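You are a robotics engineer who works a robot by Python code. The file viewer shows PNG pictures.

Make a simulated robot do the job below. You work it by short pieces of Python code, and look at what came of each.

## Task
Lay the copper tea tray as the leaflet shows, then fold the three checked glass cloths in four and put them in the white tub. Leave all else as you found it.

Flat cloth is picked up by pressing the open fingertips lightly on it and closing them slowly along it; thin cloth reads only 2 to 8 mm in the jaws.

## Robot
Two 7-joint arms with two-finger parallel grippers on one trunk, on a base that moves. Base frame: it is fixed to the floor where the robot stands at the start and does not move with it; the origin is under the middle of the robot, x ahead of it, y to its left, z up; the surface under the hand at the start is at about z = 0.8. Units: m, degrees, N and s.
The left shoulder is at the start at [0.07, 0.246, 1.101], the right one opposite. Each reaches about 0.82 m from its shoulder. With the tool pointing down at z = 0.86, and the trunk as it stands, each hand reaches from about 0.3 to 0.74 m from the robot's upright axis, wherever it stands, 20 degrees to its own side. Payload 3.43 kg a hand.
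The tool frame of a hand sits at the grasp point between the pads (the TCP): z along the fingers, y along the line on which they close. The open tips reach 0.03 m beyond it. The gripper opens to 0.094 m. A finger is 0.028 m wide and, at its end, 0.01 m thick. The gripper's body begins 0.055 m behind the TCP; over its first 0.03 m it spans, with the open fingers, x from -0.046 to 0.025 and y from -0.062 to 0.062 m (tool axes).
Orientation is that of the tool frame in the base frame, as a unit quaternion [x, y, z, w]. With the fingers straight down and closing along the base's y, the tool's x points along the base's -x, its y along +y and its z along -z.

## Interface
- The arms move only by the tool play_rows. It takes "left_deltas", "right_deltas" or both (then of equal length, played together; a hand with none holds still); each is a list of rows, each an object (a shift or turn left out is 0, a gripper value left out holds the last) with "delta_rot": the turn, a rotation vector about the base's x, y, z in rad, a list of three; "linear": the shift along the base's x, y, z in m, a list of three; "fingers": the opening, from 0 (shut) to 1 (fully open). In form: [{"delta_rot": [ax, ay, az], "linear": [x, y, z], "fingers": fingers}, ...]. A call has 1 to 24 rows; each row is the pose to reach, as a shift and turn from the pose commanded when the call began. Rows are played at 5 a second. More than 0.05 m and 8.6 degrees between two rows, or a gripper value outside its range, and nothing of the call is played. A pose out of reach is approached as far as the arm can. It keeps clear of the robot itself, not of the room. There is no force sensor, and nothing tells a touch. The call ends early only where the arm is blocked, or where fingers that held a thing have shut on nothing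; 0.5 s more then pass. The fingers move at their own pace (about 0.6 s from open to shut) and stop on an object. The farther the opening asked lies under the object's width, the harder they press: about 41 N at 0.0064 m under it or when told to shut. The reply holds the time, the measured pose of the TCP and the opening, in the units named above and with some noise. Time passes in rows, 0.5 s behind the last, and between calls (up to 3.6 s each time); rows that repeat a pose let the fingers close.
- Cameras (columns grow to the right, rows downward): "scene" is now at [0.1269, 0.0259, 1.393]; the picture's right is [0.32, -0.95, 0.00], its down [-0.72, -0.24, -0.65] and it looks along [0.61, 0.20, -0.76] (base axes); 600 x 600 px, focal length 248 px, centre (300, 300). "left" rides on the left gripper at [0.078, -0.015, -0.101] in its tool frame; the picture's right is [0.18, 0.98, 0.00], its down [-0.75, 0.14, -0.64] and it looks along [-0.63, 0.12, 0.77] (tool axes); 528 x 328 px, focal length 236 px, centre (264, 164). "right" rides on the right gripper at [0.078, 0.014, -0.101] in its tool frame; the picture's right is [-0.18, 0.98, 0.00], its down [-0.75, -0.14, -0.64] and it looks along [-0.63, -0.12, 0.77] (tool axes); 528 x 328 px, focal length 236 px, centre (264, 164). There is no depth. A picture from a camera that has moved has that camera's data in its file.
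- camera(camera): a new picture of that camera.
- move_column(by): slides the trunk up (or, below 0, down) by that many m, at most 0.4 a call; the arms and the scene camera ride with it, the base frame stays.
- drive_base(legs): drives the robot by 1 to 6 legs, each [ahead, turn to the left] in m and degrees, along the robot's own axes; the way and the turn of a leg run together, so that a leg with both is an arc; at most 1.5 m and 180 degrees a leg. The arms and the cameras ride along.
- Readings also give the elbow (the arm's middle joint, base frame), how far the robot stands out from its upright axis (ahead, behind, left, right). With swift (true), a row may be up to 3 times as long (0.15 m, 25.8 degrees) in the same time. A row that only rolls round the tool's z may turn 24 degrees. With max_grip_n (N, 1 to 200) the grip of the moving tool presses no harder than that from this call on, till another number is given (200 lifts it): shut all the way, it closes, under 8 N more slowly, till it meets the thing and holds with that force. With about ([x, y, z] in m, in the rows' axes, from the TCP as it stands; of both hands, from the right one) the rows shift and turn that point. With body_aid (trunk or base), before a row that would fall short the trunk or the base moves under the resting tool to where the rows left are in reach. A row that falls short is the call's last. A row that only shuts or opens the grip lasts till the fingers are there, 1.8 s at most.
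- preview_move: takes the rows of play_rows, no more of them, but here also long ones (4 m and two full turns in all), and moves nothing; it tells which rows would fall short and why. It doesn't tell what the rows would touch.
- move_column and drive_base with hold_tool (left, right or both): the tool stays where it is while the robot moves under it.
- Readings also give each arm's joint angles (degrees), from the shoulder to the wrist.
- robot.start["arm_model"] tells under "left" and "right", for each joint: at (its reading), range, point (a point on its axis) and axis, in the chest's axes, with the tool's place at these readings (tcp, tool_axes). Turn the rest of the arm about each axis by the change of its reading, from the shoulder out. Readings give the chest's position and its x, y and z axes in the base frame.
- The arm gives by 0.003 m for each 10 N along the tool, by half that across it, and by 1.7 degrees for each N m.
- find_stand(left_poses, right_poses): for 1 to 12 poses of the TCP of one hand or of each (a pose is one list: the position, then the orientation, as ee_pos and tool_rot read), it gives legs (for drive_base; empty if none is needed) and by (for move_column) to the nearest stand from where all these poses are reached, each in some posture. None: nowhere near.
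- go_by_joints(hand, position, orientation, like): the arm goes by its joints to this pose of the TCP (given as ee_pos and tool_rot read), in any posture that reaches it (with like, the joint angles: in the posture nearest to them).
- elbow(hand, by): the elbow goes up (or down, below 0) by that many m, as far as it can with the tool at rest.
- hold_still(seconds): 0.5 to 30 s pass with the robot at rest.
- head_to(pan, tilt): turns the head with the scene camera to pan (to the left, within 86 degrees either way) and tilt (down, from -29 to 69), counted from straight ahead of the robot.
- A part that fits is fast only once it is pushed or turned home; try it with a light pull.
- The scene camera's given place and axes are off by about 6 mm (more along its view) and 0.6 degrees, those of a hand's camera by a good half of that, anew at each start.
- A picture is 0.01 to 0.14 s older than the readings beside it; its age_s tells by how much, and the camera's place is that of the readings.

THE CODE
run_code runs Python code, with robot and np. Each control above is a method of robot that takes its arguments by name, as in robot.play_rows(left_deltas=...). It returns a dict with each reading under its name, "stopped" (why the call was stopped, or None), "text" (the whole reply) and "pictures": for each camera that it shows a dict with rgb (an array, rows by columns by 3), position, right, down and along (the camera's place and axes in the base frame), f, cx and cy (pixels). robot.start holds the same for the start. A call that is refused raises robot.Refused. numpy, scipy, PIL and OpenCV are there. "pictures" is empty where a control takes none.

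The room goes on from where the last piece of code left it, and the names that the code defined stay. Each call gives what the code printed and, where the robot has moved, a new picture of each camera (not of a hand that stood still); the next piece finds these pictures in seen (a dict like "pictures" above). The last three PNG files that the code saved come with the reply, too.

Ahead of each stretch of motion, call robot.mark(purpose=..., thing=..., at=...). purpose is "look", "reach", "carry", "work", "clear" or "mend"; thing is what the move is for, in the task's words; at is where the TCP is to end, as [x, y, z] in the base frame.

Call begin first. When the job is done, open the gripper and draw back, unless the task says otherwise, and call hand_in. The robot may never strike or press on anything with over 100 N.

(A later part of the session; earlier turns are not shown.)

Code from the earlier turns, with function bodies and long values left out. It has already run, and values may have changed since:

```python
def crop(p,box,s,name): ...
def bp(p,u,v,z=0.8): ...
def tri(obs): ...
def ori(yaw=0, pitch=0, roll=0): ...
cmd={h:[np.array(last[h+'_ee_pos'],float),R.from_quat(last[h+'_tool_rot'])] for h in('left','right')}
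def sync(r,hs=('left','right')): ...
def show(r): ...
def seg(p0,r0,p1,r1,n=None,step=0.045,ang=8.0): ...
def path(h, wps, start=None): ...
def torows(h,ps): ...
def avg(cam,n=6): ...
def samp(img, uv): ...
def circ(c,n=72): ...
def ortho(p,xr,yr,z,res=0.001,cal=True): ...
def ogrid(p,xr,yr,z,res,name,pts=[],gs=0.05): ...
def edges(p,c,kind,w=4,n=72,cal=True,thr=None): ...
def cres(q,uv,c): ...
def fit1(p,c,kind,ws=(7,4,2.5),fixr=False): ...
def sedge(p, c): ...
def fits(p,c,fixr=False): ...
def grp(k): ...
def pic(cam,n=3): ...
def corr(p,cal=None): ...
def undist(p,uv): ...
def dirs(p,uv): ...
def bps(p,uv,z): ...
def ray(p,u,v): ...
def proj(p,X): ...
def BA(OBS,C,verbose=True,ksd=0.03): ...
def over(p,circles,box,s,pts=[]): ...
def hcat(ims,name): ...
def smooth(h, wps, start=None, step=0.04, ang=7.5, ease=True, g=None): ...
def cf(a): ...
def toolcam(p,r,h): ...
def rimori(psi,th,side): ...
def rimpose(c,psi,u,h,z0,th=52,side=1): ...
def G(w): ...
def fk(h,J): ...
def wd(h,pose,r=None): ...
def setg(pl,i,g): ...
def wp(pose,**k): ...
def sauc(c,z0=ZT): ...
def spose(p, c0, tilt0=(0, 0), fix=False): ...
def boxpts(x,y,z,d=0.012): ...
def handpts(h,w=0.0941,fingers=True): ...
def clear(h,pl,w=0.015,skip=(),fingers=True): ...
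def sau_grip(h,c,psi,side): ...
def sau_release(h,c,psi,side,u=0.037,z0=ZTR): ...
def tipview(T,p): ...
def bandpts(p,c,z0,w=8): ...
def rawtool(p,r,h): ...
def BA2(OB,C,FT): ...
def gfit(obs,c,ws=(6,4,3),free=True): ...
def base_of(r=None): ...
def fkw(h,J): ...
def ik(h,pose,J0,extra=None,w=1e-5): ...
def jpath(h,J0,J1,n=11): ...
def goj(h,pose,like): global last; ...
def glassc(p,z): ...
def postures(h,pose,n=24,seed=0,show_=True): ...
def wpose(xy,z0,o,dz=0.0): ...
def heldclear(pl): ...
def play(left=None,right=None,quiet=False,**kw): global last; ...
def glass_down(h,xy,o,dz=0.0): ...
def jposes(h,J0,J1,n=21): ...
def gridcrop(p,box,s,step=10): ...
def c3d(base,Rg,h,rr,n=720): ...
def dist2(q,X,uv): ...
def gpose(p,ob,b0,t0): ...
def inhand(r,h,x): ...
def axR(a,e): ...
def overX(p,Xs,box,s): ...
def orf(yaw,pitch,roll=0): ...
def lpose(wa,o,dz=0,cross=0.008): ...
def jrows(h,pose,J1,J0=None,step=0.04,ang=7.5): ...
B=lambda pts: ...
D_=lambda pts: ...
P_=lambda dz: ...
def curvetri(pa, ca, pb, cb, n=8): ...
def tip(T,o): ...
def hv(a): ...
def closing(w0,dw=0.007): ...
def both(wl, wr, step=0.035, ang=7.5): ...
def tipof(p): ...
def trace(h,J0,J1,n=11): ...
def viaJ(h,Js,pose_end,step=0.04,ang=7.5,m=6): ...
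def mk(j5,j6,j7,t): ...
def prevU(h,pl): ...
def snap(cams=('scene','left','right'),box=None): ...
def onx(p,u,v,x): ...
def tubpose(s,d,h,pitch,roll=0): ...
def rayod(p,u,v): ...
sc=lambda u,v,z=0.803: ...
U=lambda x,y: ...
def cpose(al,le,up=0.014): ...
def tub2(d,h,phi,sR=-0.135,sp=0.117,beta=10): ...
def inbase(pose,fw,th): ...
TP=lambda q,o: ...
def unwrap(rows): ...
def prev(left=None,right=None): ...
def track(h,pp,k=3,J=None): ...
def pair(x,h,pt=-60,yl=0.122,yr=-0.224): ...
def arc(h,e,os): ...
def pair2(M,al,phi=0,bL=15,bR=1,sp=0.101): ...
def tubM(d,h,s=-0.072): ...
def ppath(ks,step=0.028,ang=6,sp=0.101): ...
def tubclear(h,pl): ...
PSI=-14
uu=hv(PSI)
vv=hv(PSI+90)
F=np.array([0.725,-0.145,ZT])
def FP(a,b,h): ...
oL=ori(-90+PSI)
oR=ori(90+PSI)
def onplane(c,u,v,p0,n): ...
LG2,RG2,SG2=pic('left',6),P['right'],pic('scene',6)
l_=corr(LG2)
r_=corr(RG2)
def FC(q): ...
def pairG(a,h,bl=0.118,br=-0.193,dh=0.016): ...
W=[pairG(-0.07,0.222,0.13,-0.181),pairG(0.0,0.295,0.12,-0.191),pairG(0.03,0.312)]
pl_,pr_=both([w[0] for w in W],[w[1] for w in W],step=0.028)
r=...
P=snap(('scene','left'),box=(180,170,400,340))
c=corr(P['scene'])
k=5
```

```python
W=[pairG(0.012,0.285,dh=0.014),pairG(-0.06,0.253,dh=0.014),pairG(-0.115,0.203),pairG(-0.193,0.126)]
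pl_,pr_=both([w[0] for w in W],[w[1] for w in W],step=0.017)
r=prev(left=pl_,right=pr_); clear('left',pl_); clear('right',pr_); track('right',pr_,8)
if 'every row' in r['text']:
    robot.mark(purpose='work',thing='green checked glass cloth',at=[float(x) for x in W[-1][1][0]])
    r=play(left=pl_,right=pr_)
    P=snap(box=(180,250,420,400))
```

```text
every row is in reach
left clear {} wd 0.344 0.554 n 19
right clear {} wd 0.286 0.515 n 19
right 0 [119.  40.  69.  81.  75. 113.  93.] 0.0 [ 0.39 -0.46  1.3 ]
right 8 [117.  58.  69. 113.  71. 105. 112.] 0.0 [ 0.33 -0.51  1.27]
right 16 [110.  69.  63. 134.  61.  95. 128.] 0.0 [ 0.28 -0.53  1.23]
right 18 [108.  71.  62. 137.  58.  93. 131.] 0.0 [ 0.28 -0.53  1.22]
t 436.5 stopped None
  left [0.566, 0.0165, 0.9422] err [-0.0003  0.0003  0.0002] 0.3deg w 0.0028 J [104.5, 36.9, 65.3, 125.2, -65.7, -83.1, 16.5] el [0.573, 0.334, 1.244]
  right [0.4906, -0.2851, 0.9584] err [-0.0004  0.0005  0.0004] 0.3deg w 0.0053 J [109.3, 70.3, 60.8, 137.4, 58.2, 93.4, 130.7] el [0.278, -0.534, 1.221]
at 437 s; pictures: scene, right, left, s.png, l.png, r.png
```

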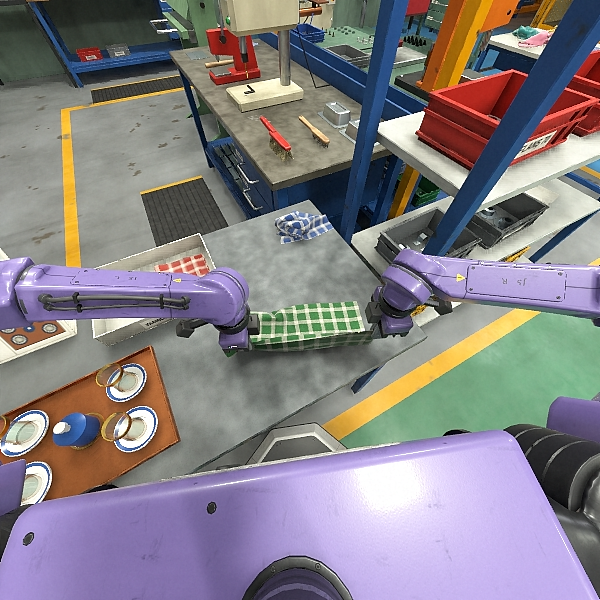

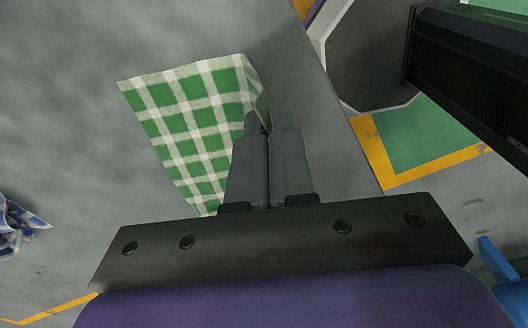

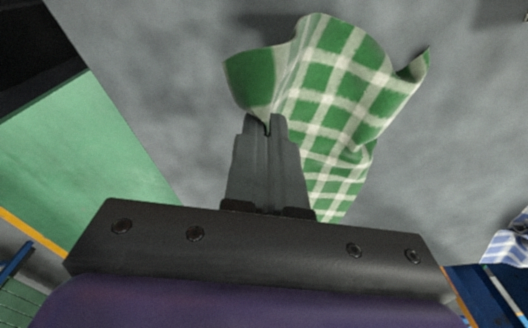

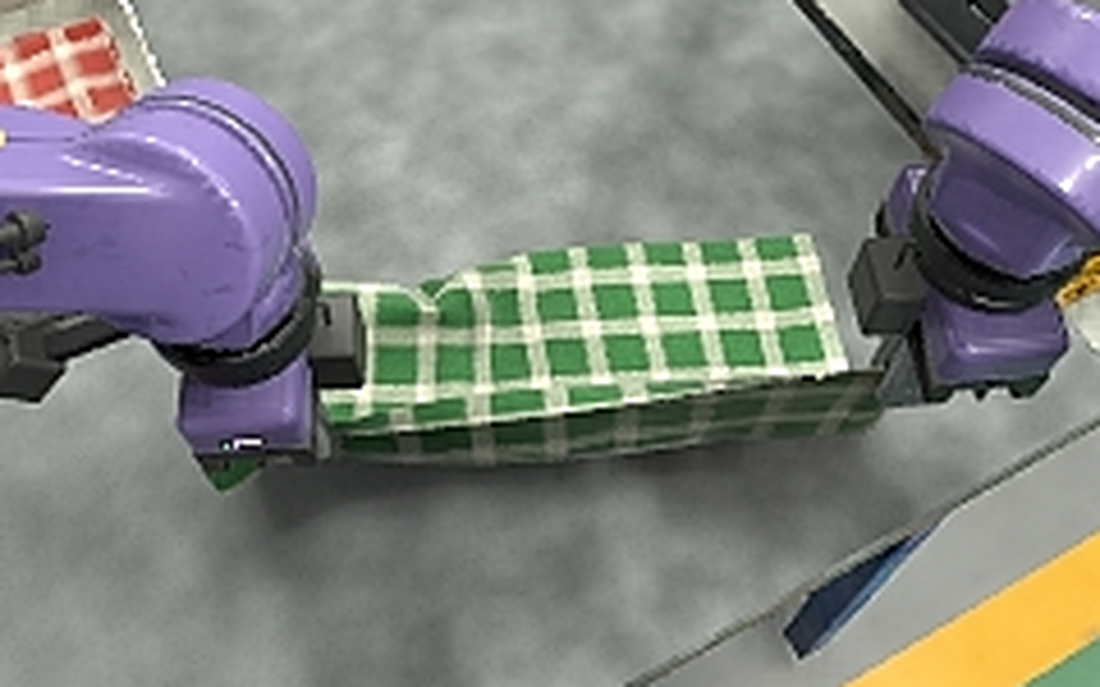

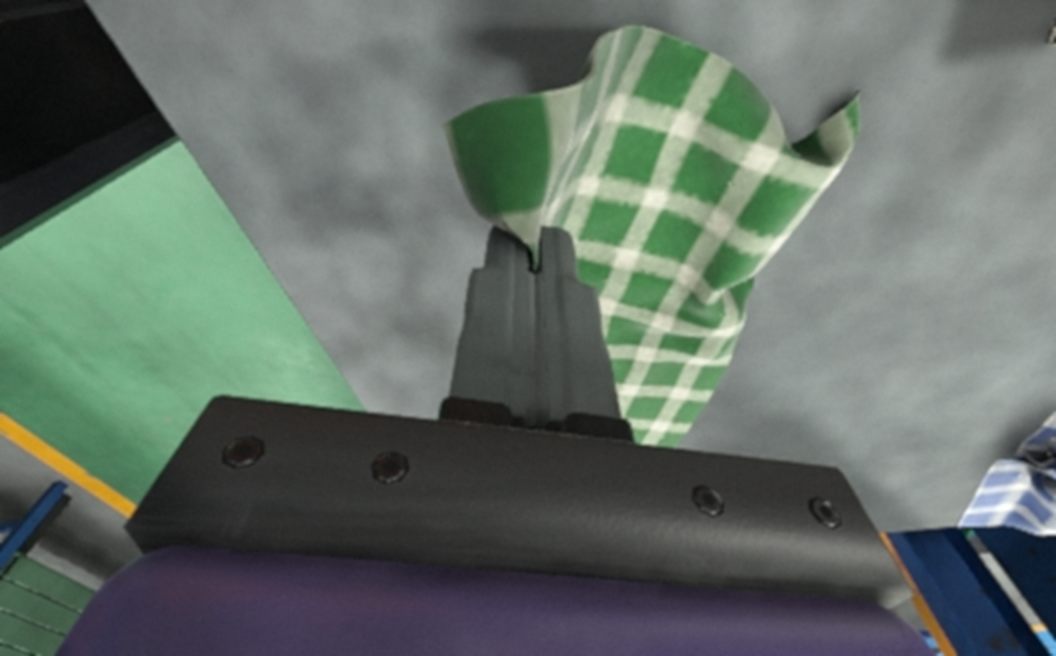

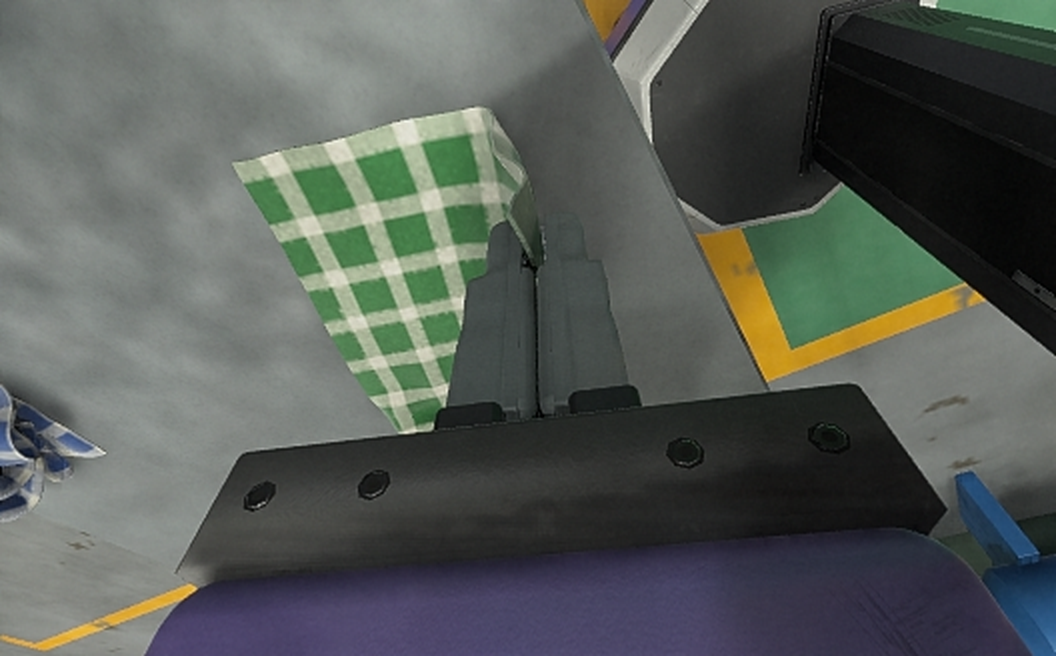

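```python
LG3,RG3,SG3=pic('left',6),pic('right',4),pic('scene',8)
hcat([gridcrop(LG3,(290,10,450,220),5,step=20),gridcrop(SG3,(245,300,305,350),12,step=10)],'a.png')
ogrid(LG3,(0.54,0.76),(-0.2,0.1),0.803,0.0003,'b.png',gs=0.02)
l_,r_,s_=corr(LG3),corr(RG3),corr(SG3)
X,e=tri([(l_,355,150),(s_,180+430/4.583,250+298/4.583)]); print(FC(X),e)
print('cR',FC(bp(r_,116,81.5,0.803)),'edge',FC(bp(r_,199,216,0.803)),'side',FC(bp(r_,225,55,0.803)))
for nm,(u,v) in dict(c=(860,92),n=(790,145),b=(845,165),e1=(750,282),e2=(745,330),e3=(680,440),s=(650,28)).items(): print(nm,FC(bp(l_,u/2,v/2,0.803)))
```

```text
[-0.072  0.058  0.023] [0.0031331509824516278, 0.003133150982451732]
cR [-0.027 -0.206  0.001] edge [-0.034  0.035  0.001] side [-0.152 -0.211  0.001]
c [-0.044  0.169  0.001]
n [-0.063  0.141  0.001]
b [-0.03   0.137  0.001]
e1 [-0.044  0.061  0.001]
e2 [-0.029  0.025  0.001]
e3 [-0.025 -0.095  0.001]
s [-0.149  0.176  0.001]
at 437 s; pictures: a.png, b.png
```

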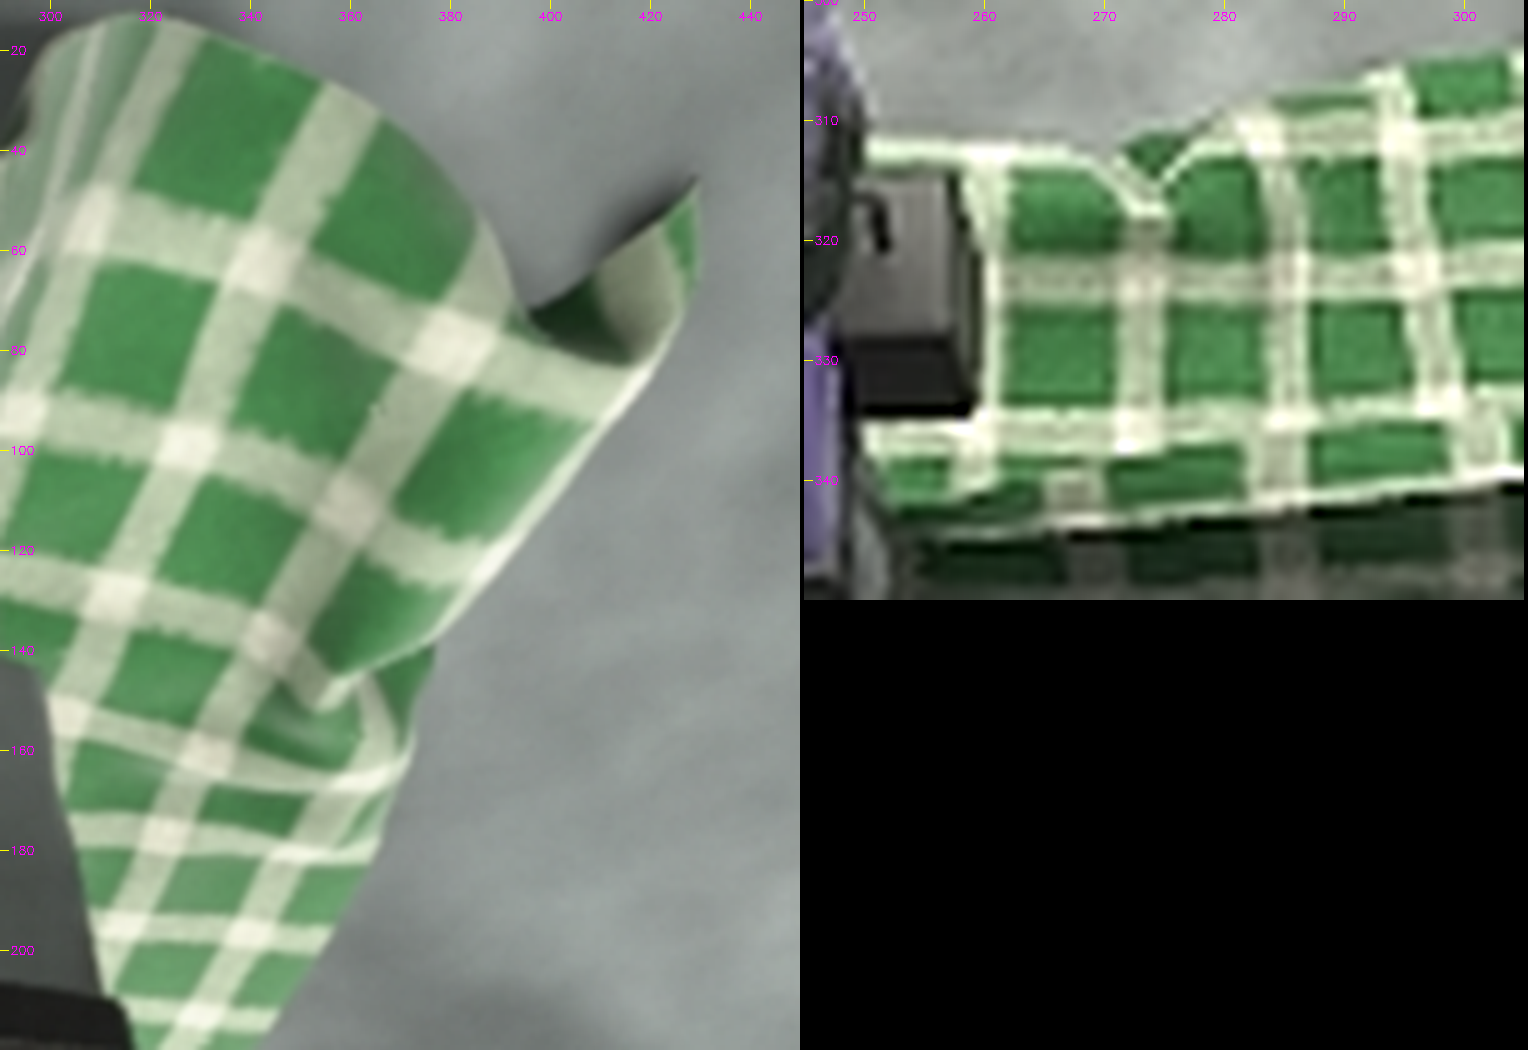

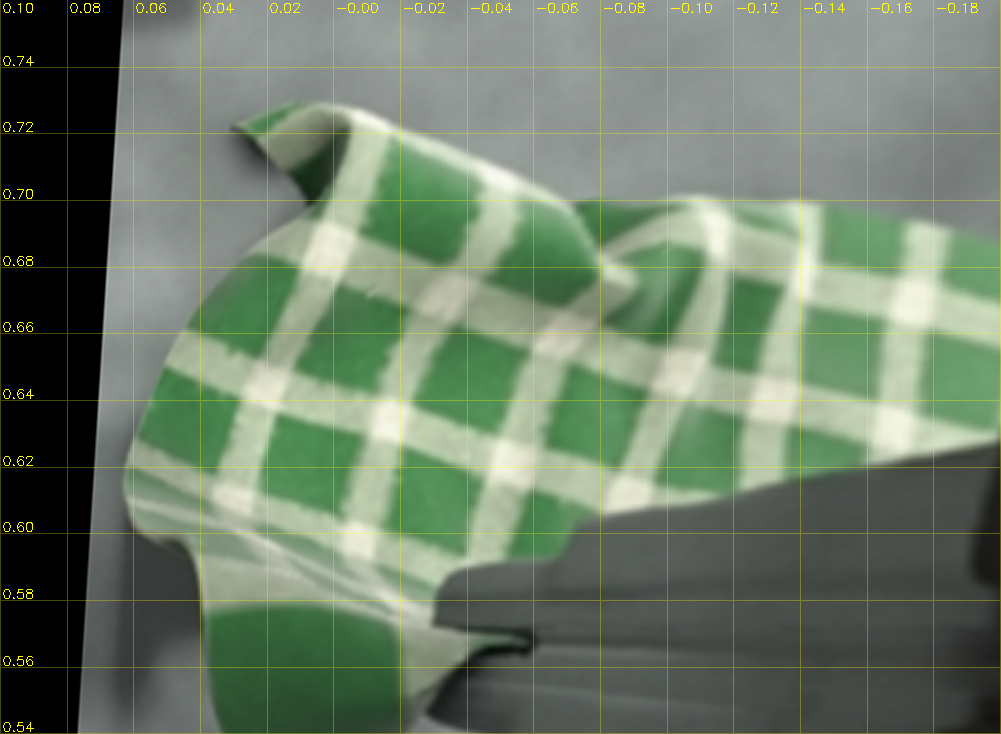

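```python
eL=FP(-0.072,0.121,0.017); eR=FP(-0.050,-0.186,0.013)
yl,yr=-90+PSI,90+PSI
WL=arc('left',eL,[ori(yl,0,-4),ori(yl+1,0,-10),ori(yl+2,0,-15)]); WR=arc('right',eR,[ori(yr,0,4),ori(yr+1,0,10),ori(yr+2,0,15)])
print(WL[-1][1].apply([0,0,1]),WR[-1][1].apply([0,0,1]))
pl_,pr_=both(WL,WR,step=0.02)
r=prev(left=pl_,right=pr_); clear('left',pl_); clear('right',pr_); print(tubclear('left',pl_)); track('left',pl_,4); track('right',pr_,4)
if 'every row' in r['text']:
    robot.mark(purpose='work',thing='green checked glass cloth',at=[float(x) for x in WR[-1][0]])
    r=play(left=pl_,right=pr_)
    P=snap(box=(180,250,420,400))
```

```text
[-0.2532  0.0538 -0.9659] [-0.2532  0.0538 -0.9659]
every row is in reach
left clear {} wd 0.357 0.529 n 11
right clear {} wd 0.302 0.51 n 11
0.0628
left 0 [104.  36.  66. 122. -64. -84.  14.] 0.0 [0.58 0.33 1.24]
left 4 [ 97.  31.  67. 104. -57. -86.   2.] 0.0 [0.59 0.3  1.22]
left 8 [ 89.  23.  68.  84. -51. -89.  -9.] 0.0 [0.59 0.27 1.18]
left 10 [ 86.  20.  68.  76. -49. -90. -12.] 0.0 [0.59 0.25 1.16]
right 0 [108.  68.  61. 134.  60.  92. 129.] 0.0 [ 0.29 -0.53  1.22]
right 4 [102.  56.  63. 113.  69.  89. 120.] 0.0 [ 0.35 -0.51  1.22]
right 8 [ 93.  44.  63.  91.  76.  88. 108.] 0.0 [ 0.4  -0.47  1.19]
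right 10 [ 89.  39.  63.  82.  78.  88. 104.] 0.0 [ 0.42 -0.46  1.18]
t 438.9 stopped stopped in row 10 (right hand): the held thing left the tool; the commanded pose is now the measured one
  left [0.6787, -0.0085, 0.8678] err [-0.0133  0.0033  0.0198] 2.3deg w 0.0028 J [90.2, 23.2, 66.8, 84.4, -50.3, -88.1, -8.7] el [0.594, 0.266, 1.182]
  right [0.6237, -0.3112, 0.8684] err [-0.0154  0.0038  0.0244] 2.3deg w 0.0 J [93.8, 43.4, 62.4, 91.3, 76.5, 88.0, 109.1] el [0.401, -0.473, 1.194]
!! []
at 439 s; pictures: scene, right, left, s.png, l.png, r.png
```

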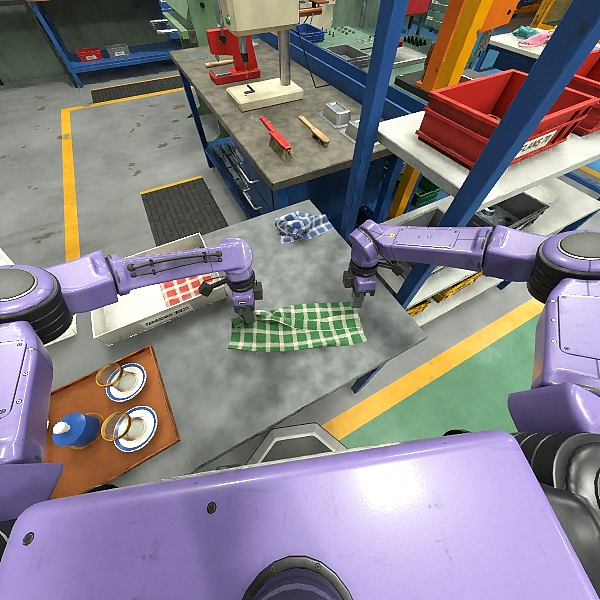

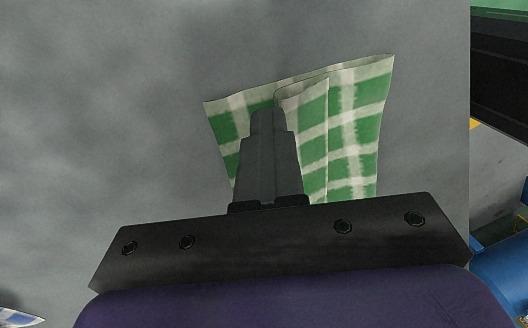

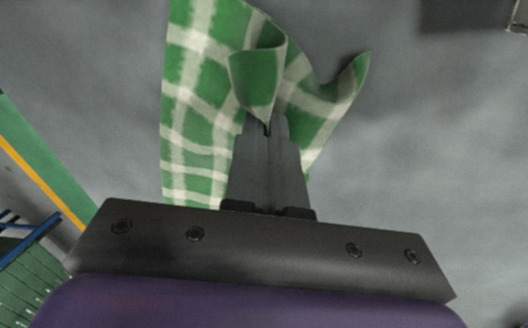

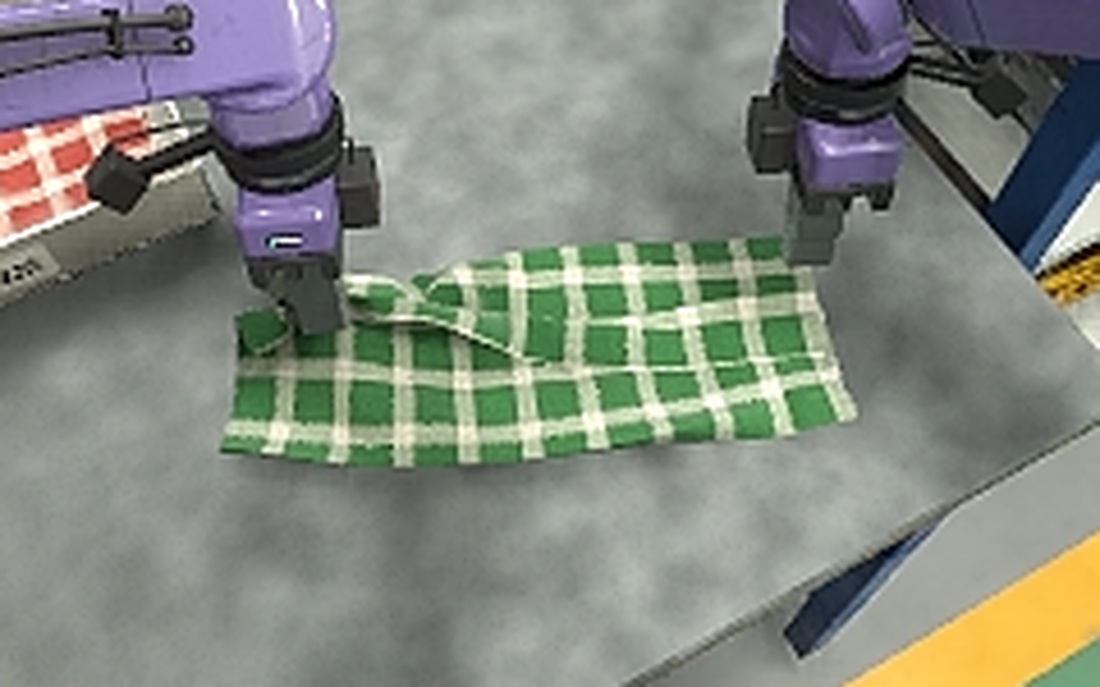

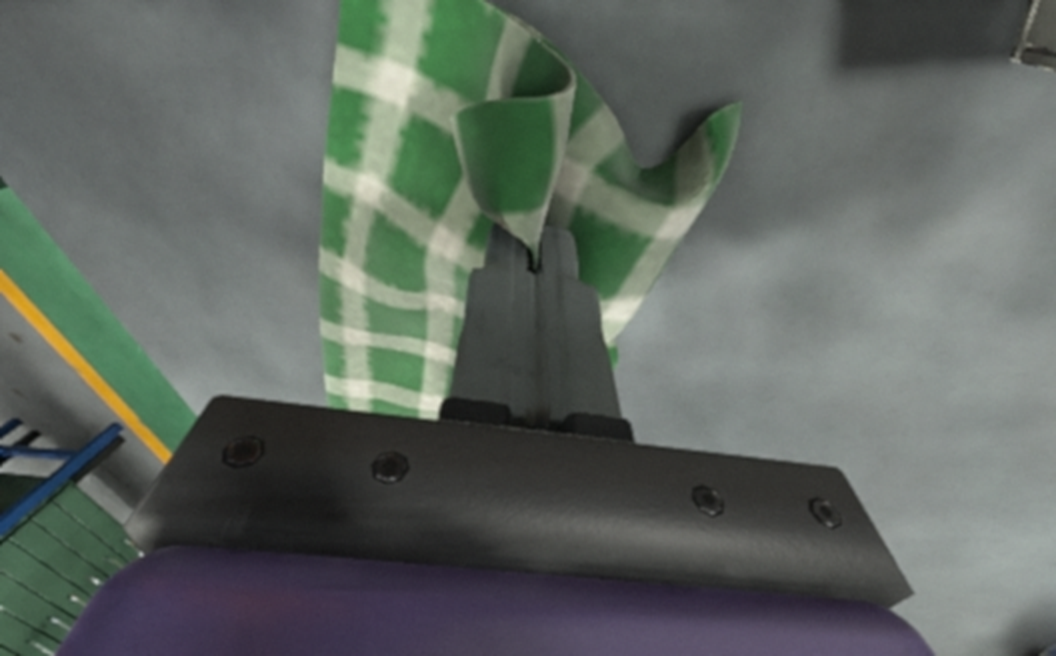

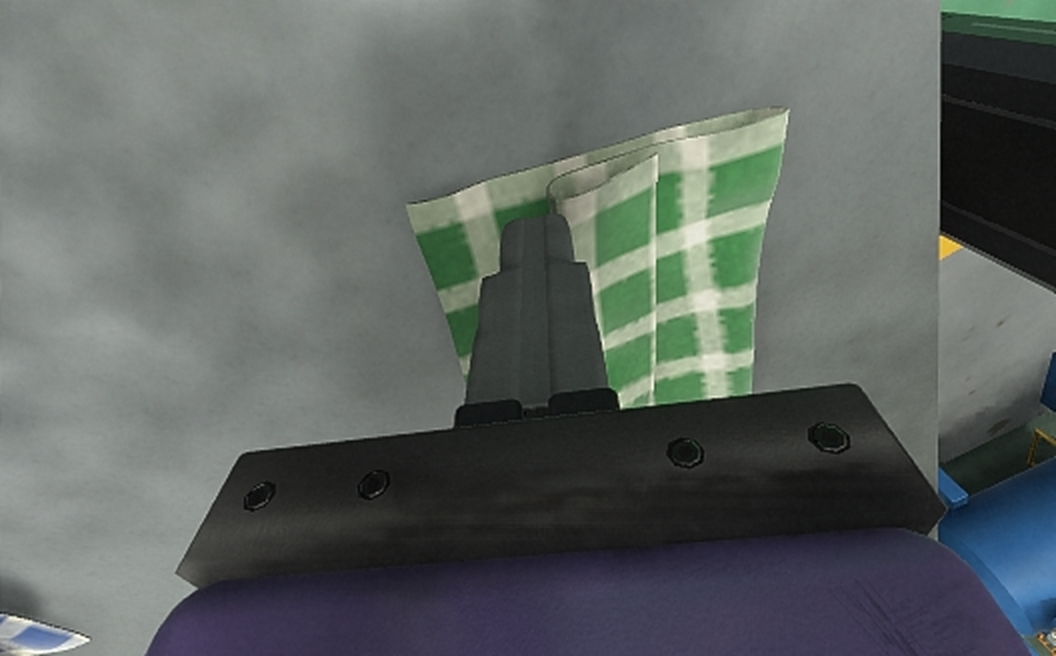

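```python
RG4,SG4,LG4=pic('right',6),pic('scene',8),pic('left',4)
hcat([gridcrop(RG4,(195,45,405,210),5,step=20),gridcrop(SG4,(325,295,375,350),12,step=10)],'a.png')
ogrid(RG4,(0.48,0.68),(-0.35,-0.15),0.806,0.00025,'b.png',gs=0.02)
r_,s_=corr(RG4),corr(SG4)
for nm,(u,v) in dict(B=(657,155),e=(655,400),loop=(549,195),crease=(790,110),cr2=(752,392),C=(408,205)).items(): print(nm,[FC(bp(r_,u/2,v/2,z)) for z in(0.803,0.808,0.813)])
print(FC(TP(*cmd['right'])),FC(TP(*cmd['left'])))
```

```text
B [array([-0.121, -0.195,  0.001]), array([-0.119, -0.197,  0.006]), array([-0.116, -0.199,  0.011])]
e [array([-0.122, -0.055,  0.001]), array([-0.119, -0.061,  0.006]), array([-0.117, -0.067,  0.011])]
loop [array([-0.078, -0.189,  0.001]), array([-0.077, -0.192,  0.006]), array([-0.076, -0.194,  0.011])]
crease [array([-0.174, -0.199,  0.001]), array([-0.17 , -0.201,  0.006]), array([-0.167, -0.203,  0.011])]
cr2 [array([-0.183, -0.037,  0.001]), array([-0.179, -0.044,  0.006]), array([-0.175, -0.051,  0.011])]
C [array([-0.026, -0.199,  0.001]), array([-0.027, -0.201,  0.006]), array([-0.027, -0.203,  0.011])]
[-0.065 -0.186  0.037] [-0.085  0.121  0.037]
at 439 s; pictures: a.png, b.png
```

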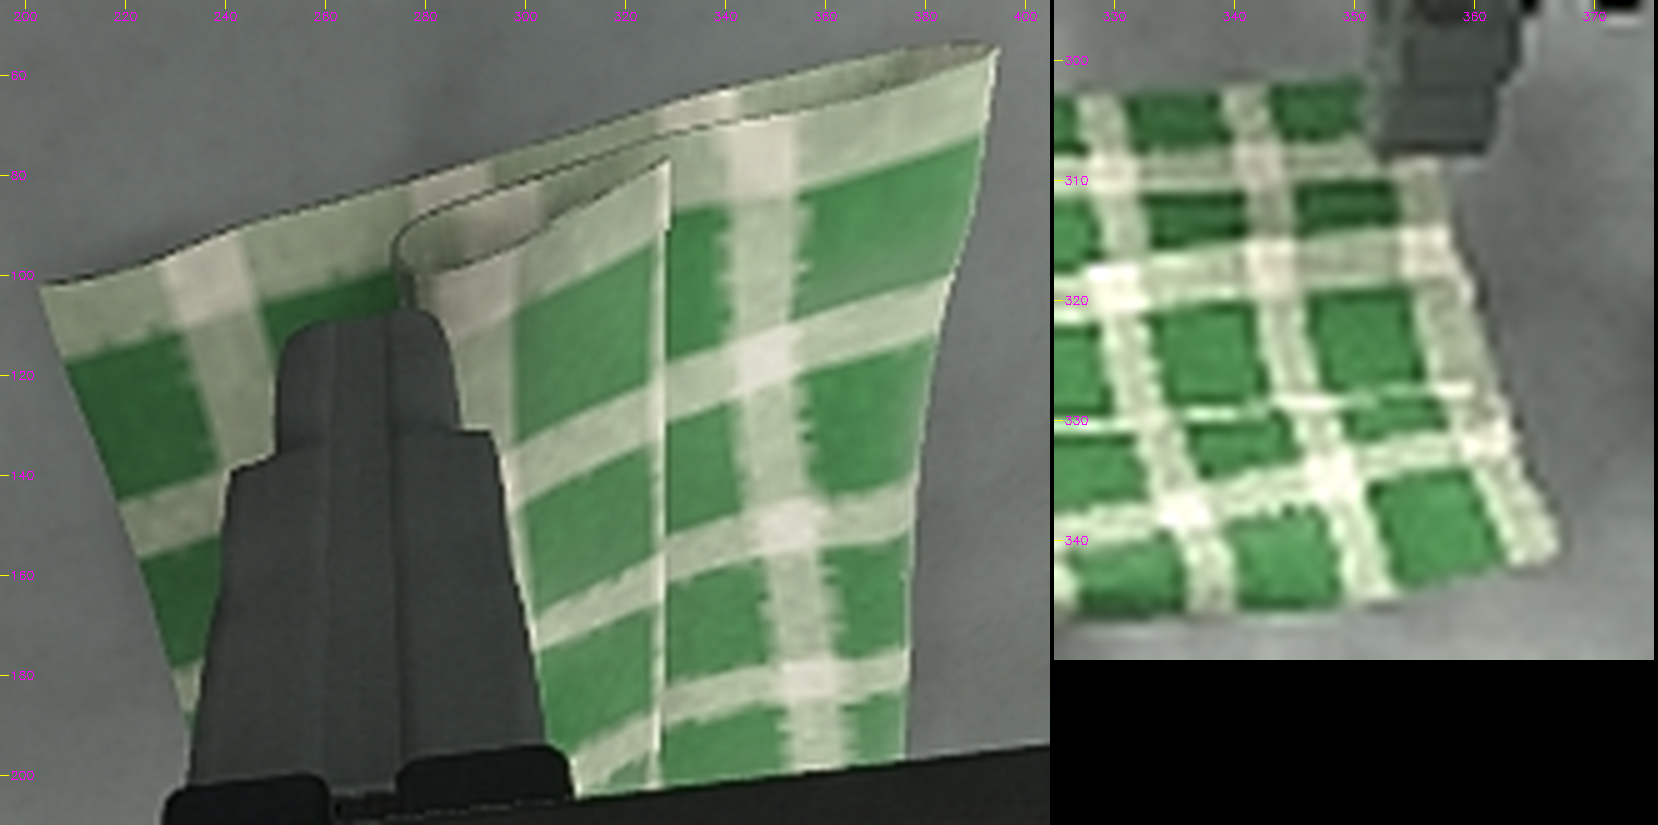

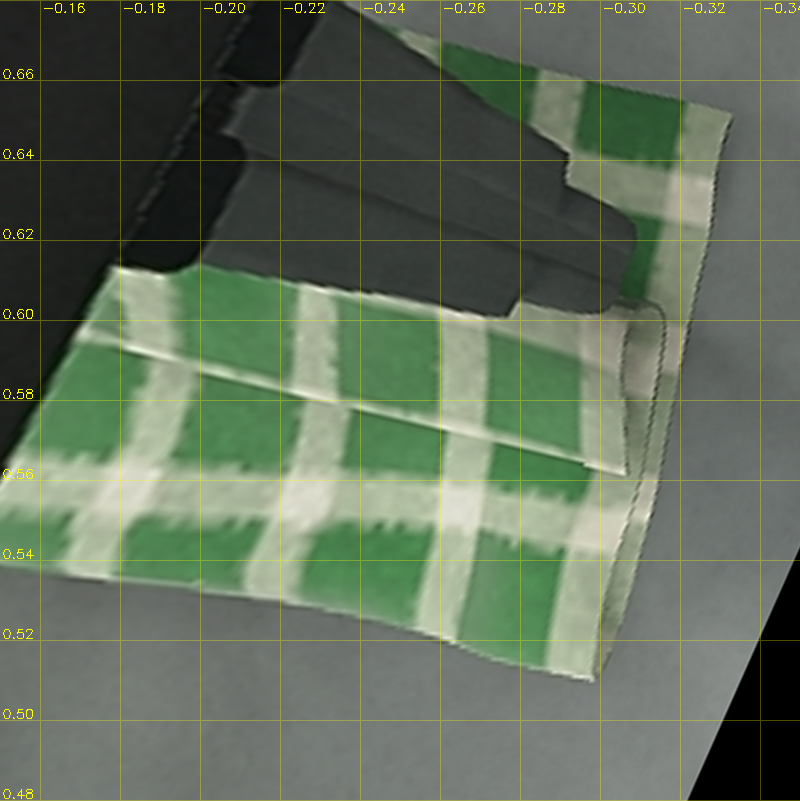

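```python
oa=ori(yl+2,0,-10); ob=ori(yl+2,0,-5)
q0=tip(FP(-0.078,0.121,0.024),oa); q1=tip(FP(-0.074,0.121,0.016),oa)
q2=tip(FP(-0.066,0.121,0.016),oa); q3=tip(FP(-0.056,0.121,0.016),ob); q4=tip(FP(-0.042,0.119,0.021),ob); q5=tip(FP(-0.028,0.117,0.029),ob); q6=tip(FP(-0.02,0.115,0.036),ob)
pl_=[(*q0,None),(*q1,None),(*q1,None),(*q2,G(0.014)),(*q3,G(0.034)),(*q4,None),(*q5,None),(*q6,None)]
r=prev(left=pl_); print(tubclear('left',pl_))
if 'every row' in r['text']:
    robot.mark(purpose='work',thing='green checked glass cloth',at=[float(x) for x in q6[0]])
    r=play(left=pl_)
    P=snap(box=(180,250,420,400))
```

```text
every row is in reach
0.0655
t 441.3 stopped None
  left [0.7356, -0.0292, 0.8681] err [-0.0004 -0.0001  0.0002] 0.2deg w 0.0336 J [89.2, 18.2, 68.1, 73.8, -55.7, -84.8, -13.1] el [0.596, 0.24, 1.177]
  right [0.624, -0.3113, 0.8683] err [ 0.0003 -0.0001 -0.0001] 0.2deg w 0.0 J [93.8, 43.5, 62.4, 91.4, 76.4, 87.9, 109.1] el [0.401, -0.473, 1.194]
at 441 s; pictures: scene, left, s.png, l.png, r.png
```

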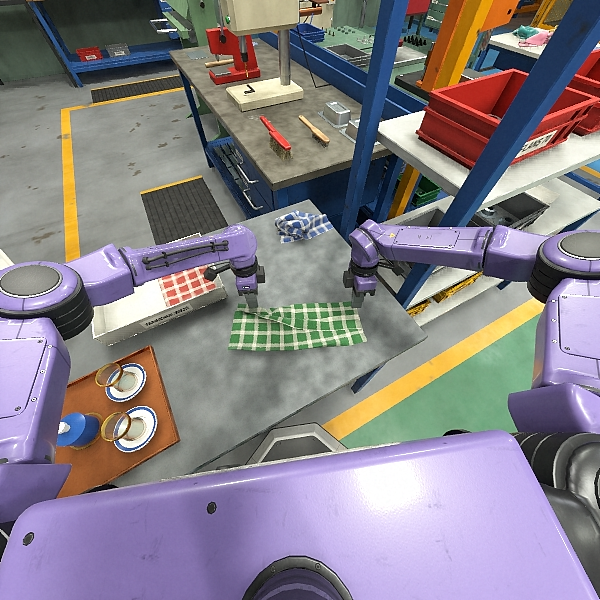

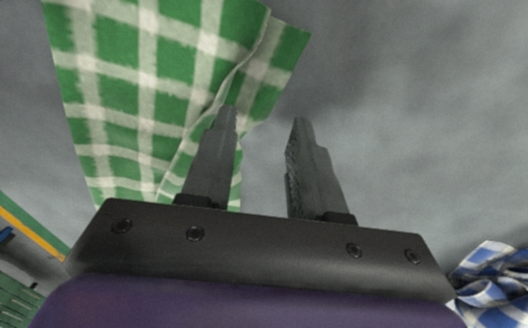

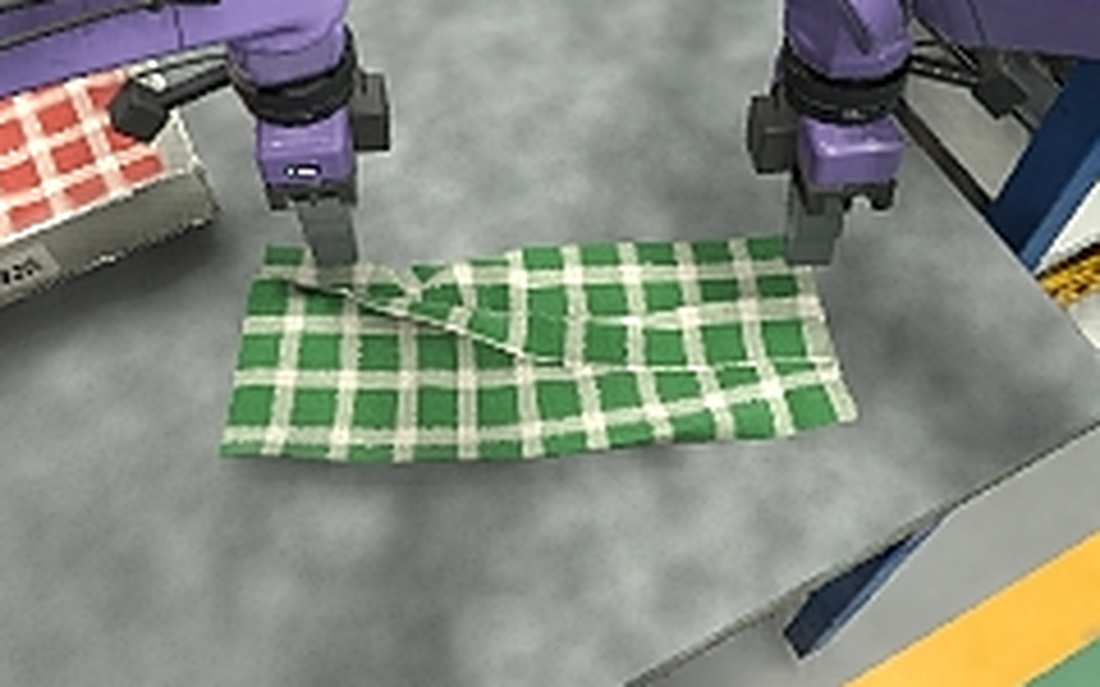

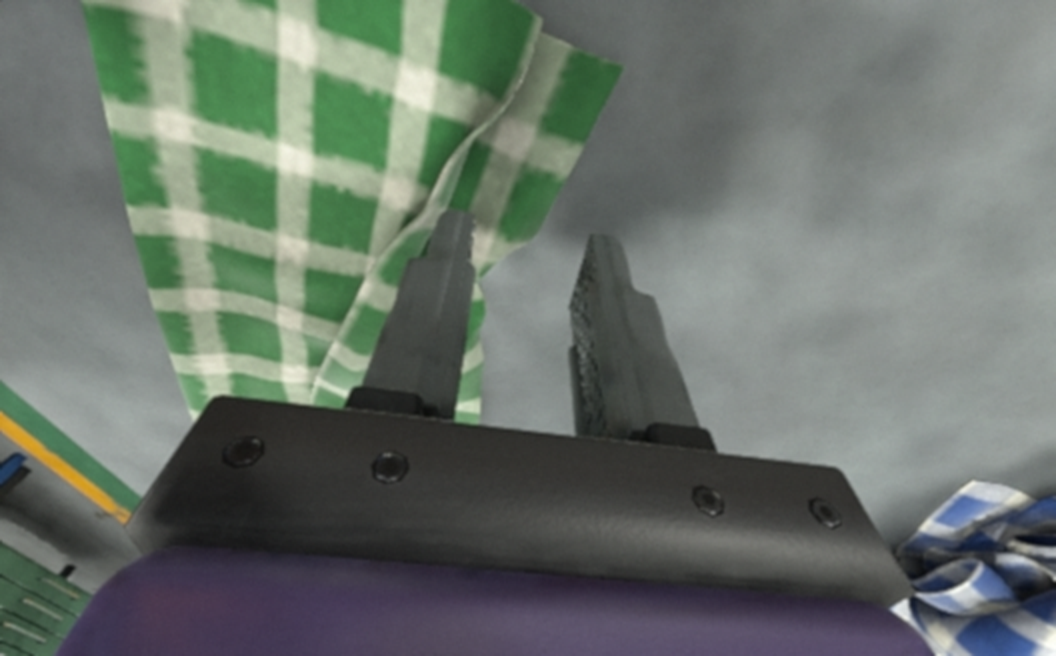

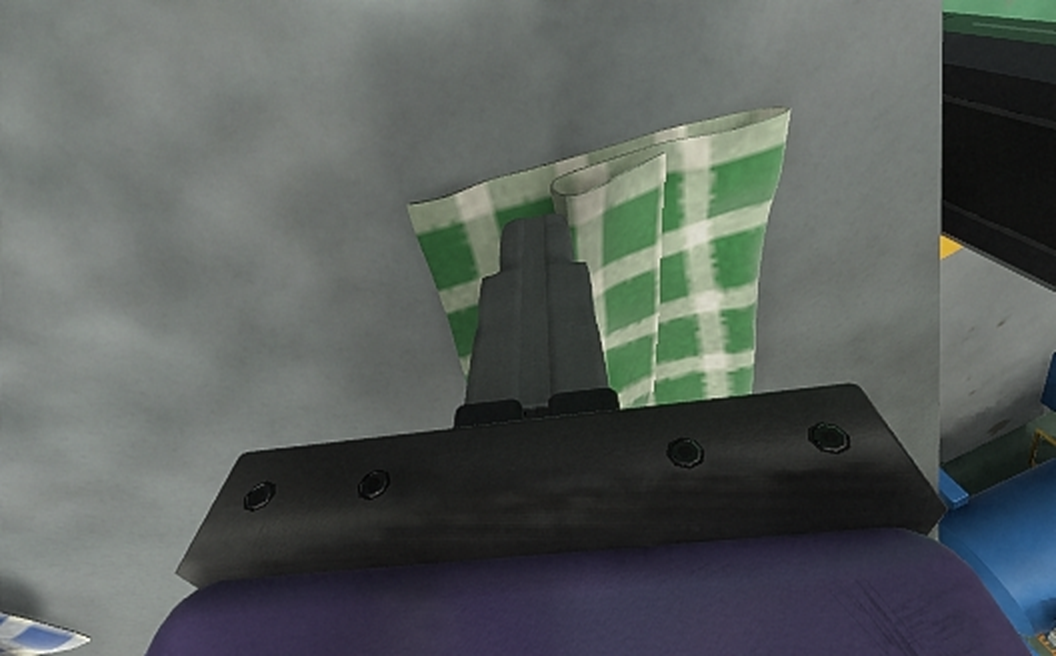

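```python
LG5,SG5=pic('left',6),pic('scene',8)
hcat([gridcrop(LG5,(130,0,320,215),5,step=20),gridcrop(SG5,(232,295,305,355),11,step=10)],'a.png')
ogrid(LG5,(0.54,0.76),(-0.16,0.08),0.805,0.00025,'b.png',gs=0.02)
ogrid(SG5,(0.50,0.76),(-0.36,0.1),0.805,0.0004,'c.png',gs=0.02)
```

```text
at 441 s; pictures: a.png, b.png, c.png
```

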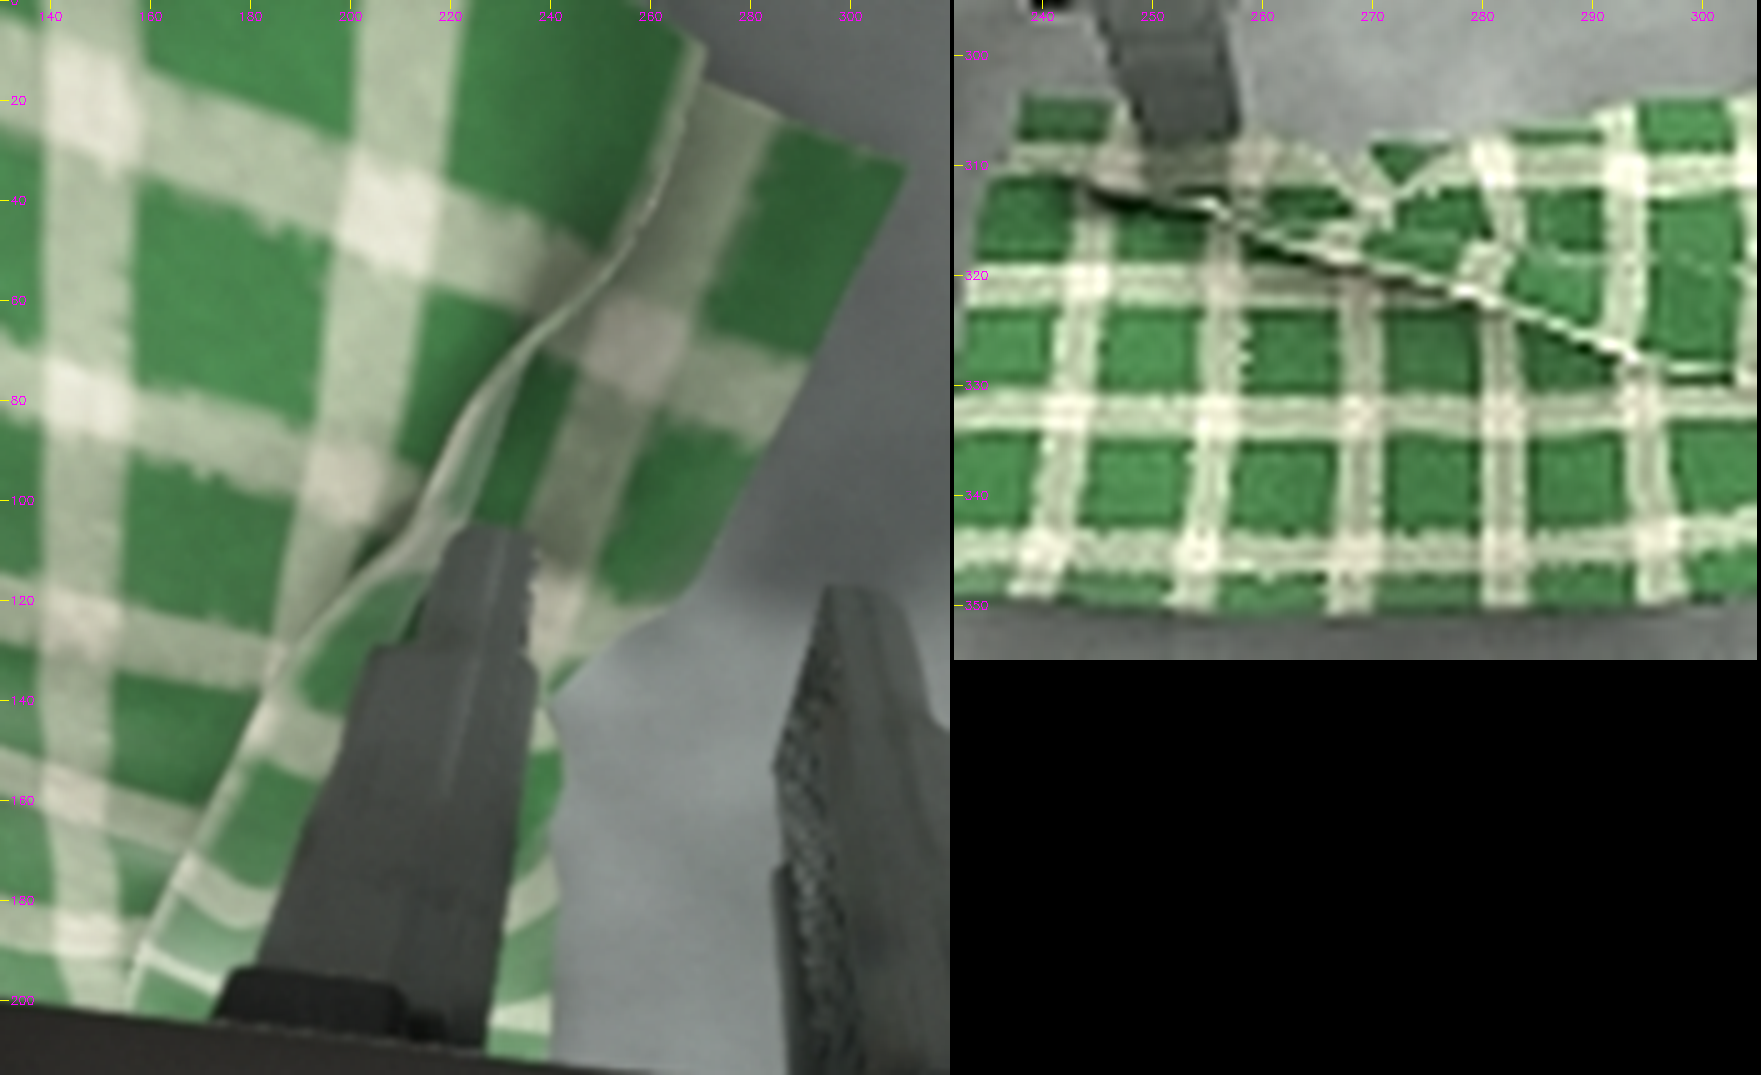

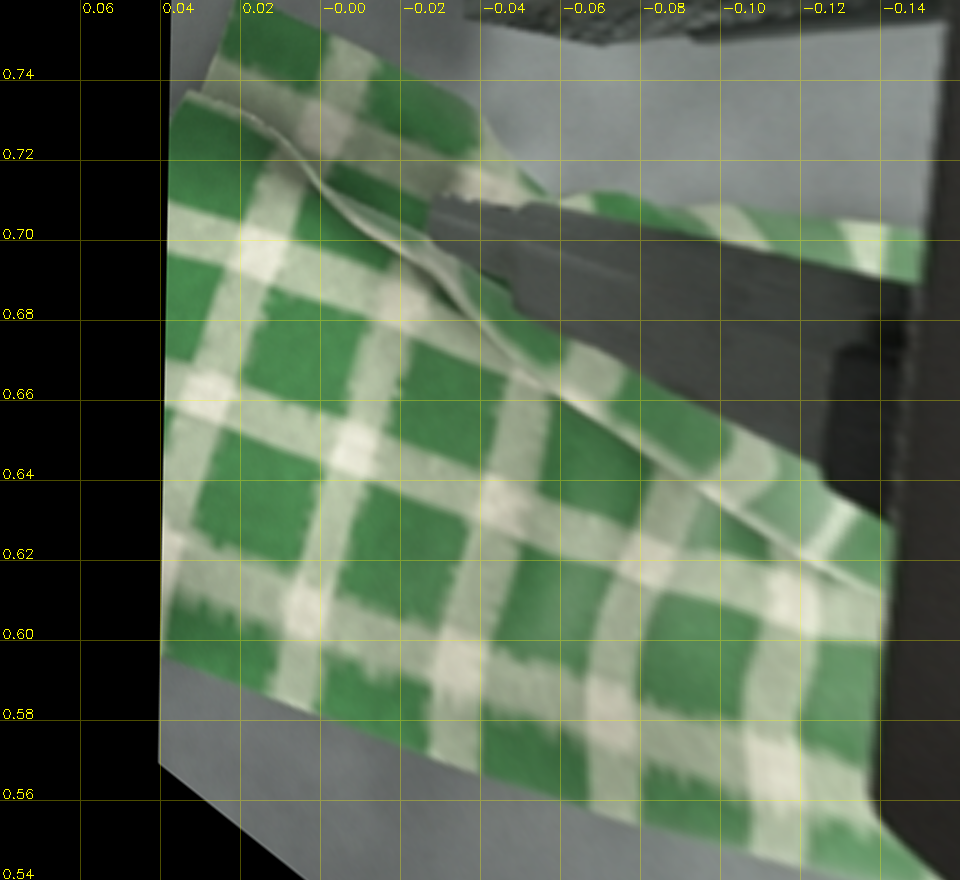

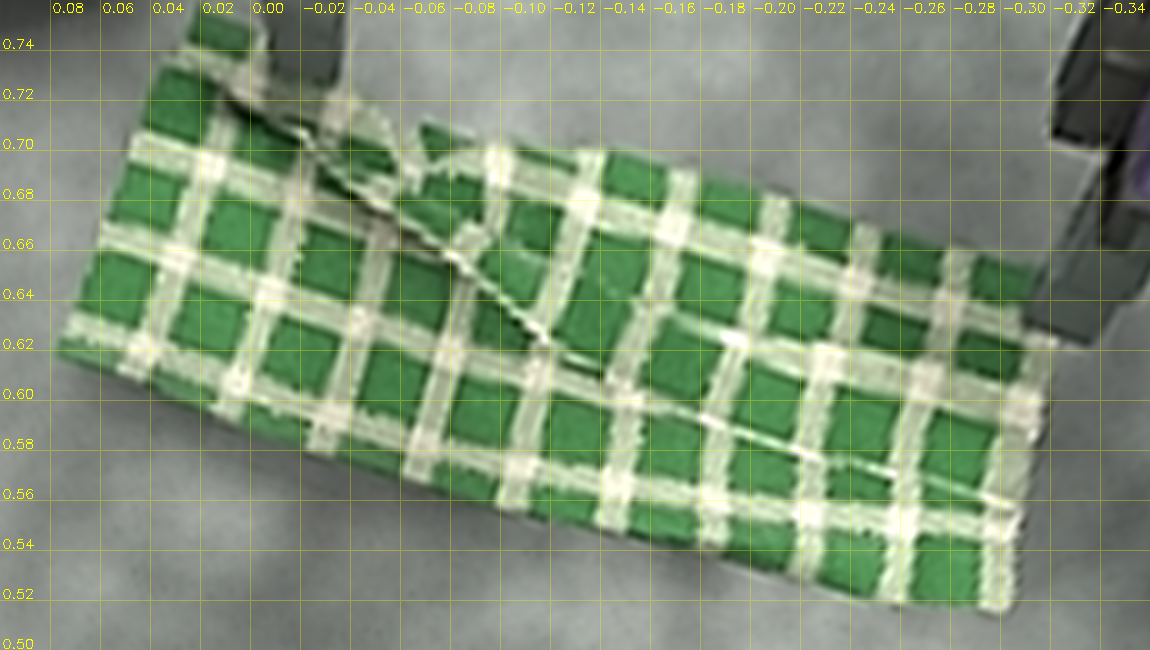

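```python
l_,s_=corr(LG5),corr(SG5)
for a,b in (((243,62),(245,312.5)),((212,106),(256,314.5)),((184,136),(266.5,318.5)),((166,174),(279,321.5)),((158,191),(293,327)),((311,33),(238,304)),((207,45),(244,320.5)),((198,97),(256.3,321)),((147,80),(255.5,332.5)),((147,127),(268.6,333)),((241,139),(270.5,314.5))):
    X,e=tri([(l_,*a),(s_,*b)]); print(FC(X),np.round(e[0],4))
```

```text
[-0.043  0.145  0.006] 0.0014
[-0.058  0.112  0.014] 0.0001
[-0.076  0.081  0.016] 0.0012
[-0.09   0.043  0.022] 0.0006
[-0.105  0.004  0.009] 0.0007
[-0.005  0.17  -0.003] 0.0015
[-0.068  0.148  0.002] 0.0011
[-0.072  0.111  0.002] 0.0016
[-0.11   0.114  0.001] 0.0009
[-0.114  0.074  0.002] 0.0025
[-0.038  0.069 -0.021] 0.004
at 441 s; pictures: none, as the robot has not moved
```

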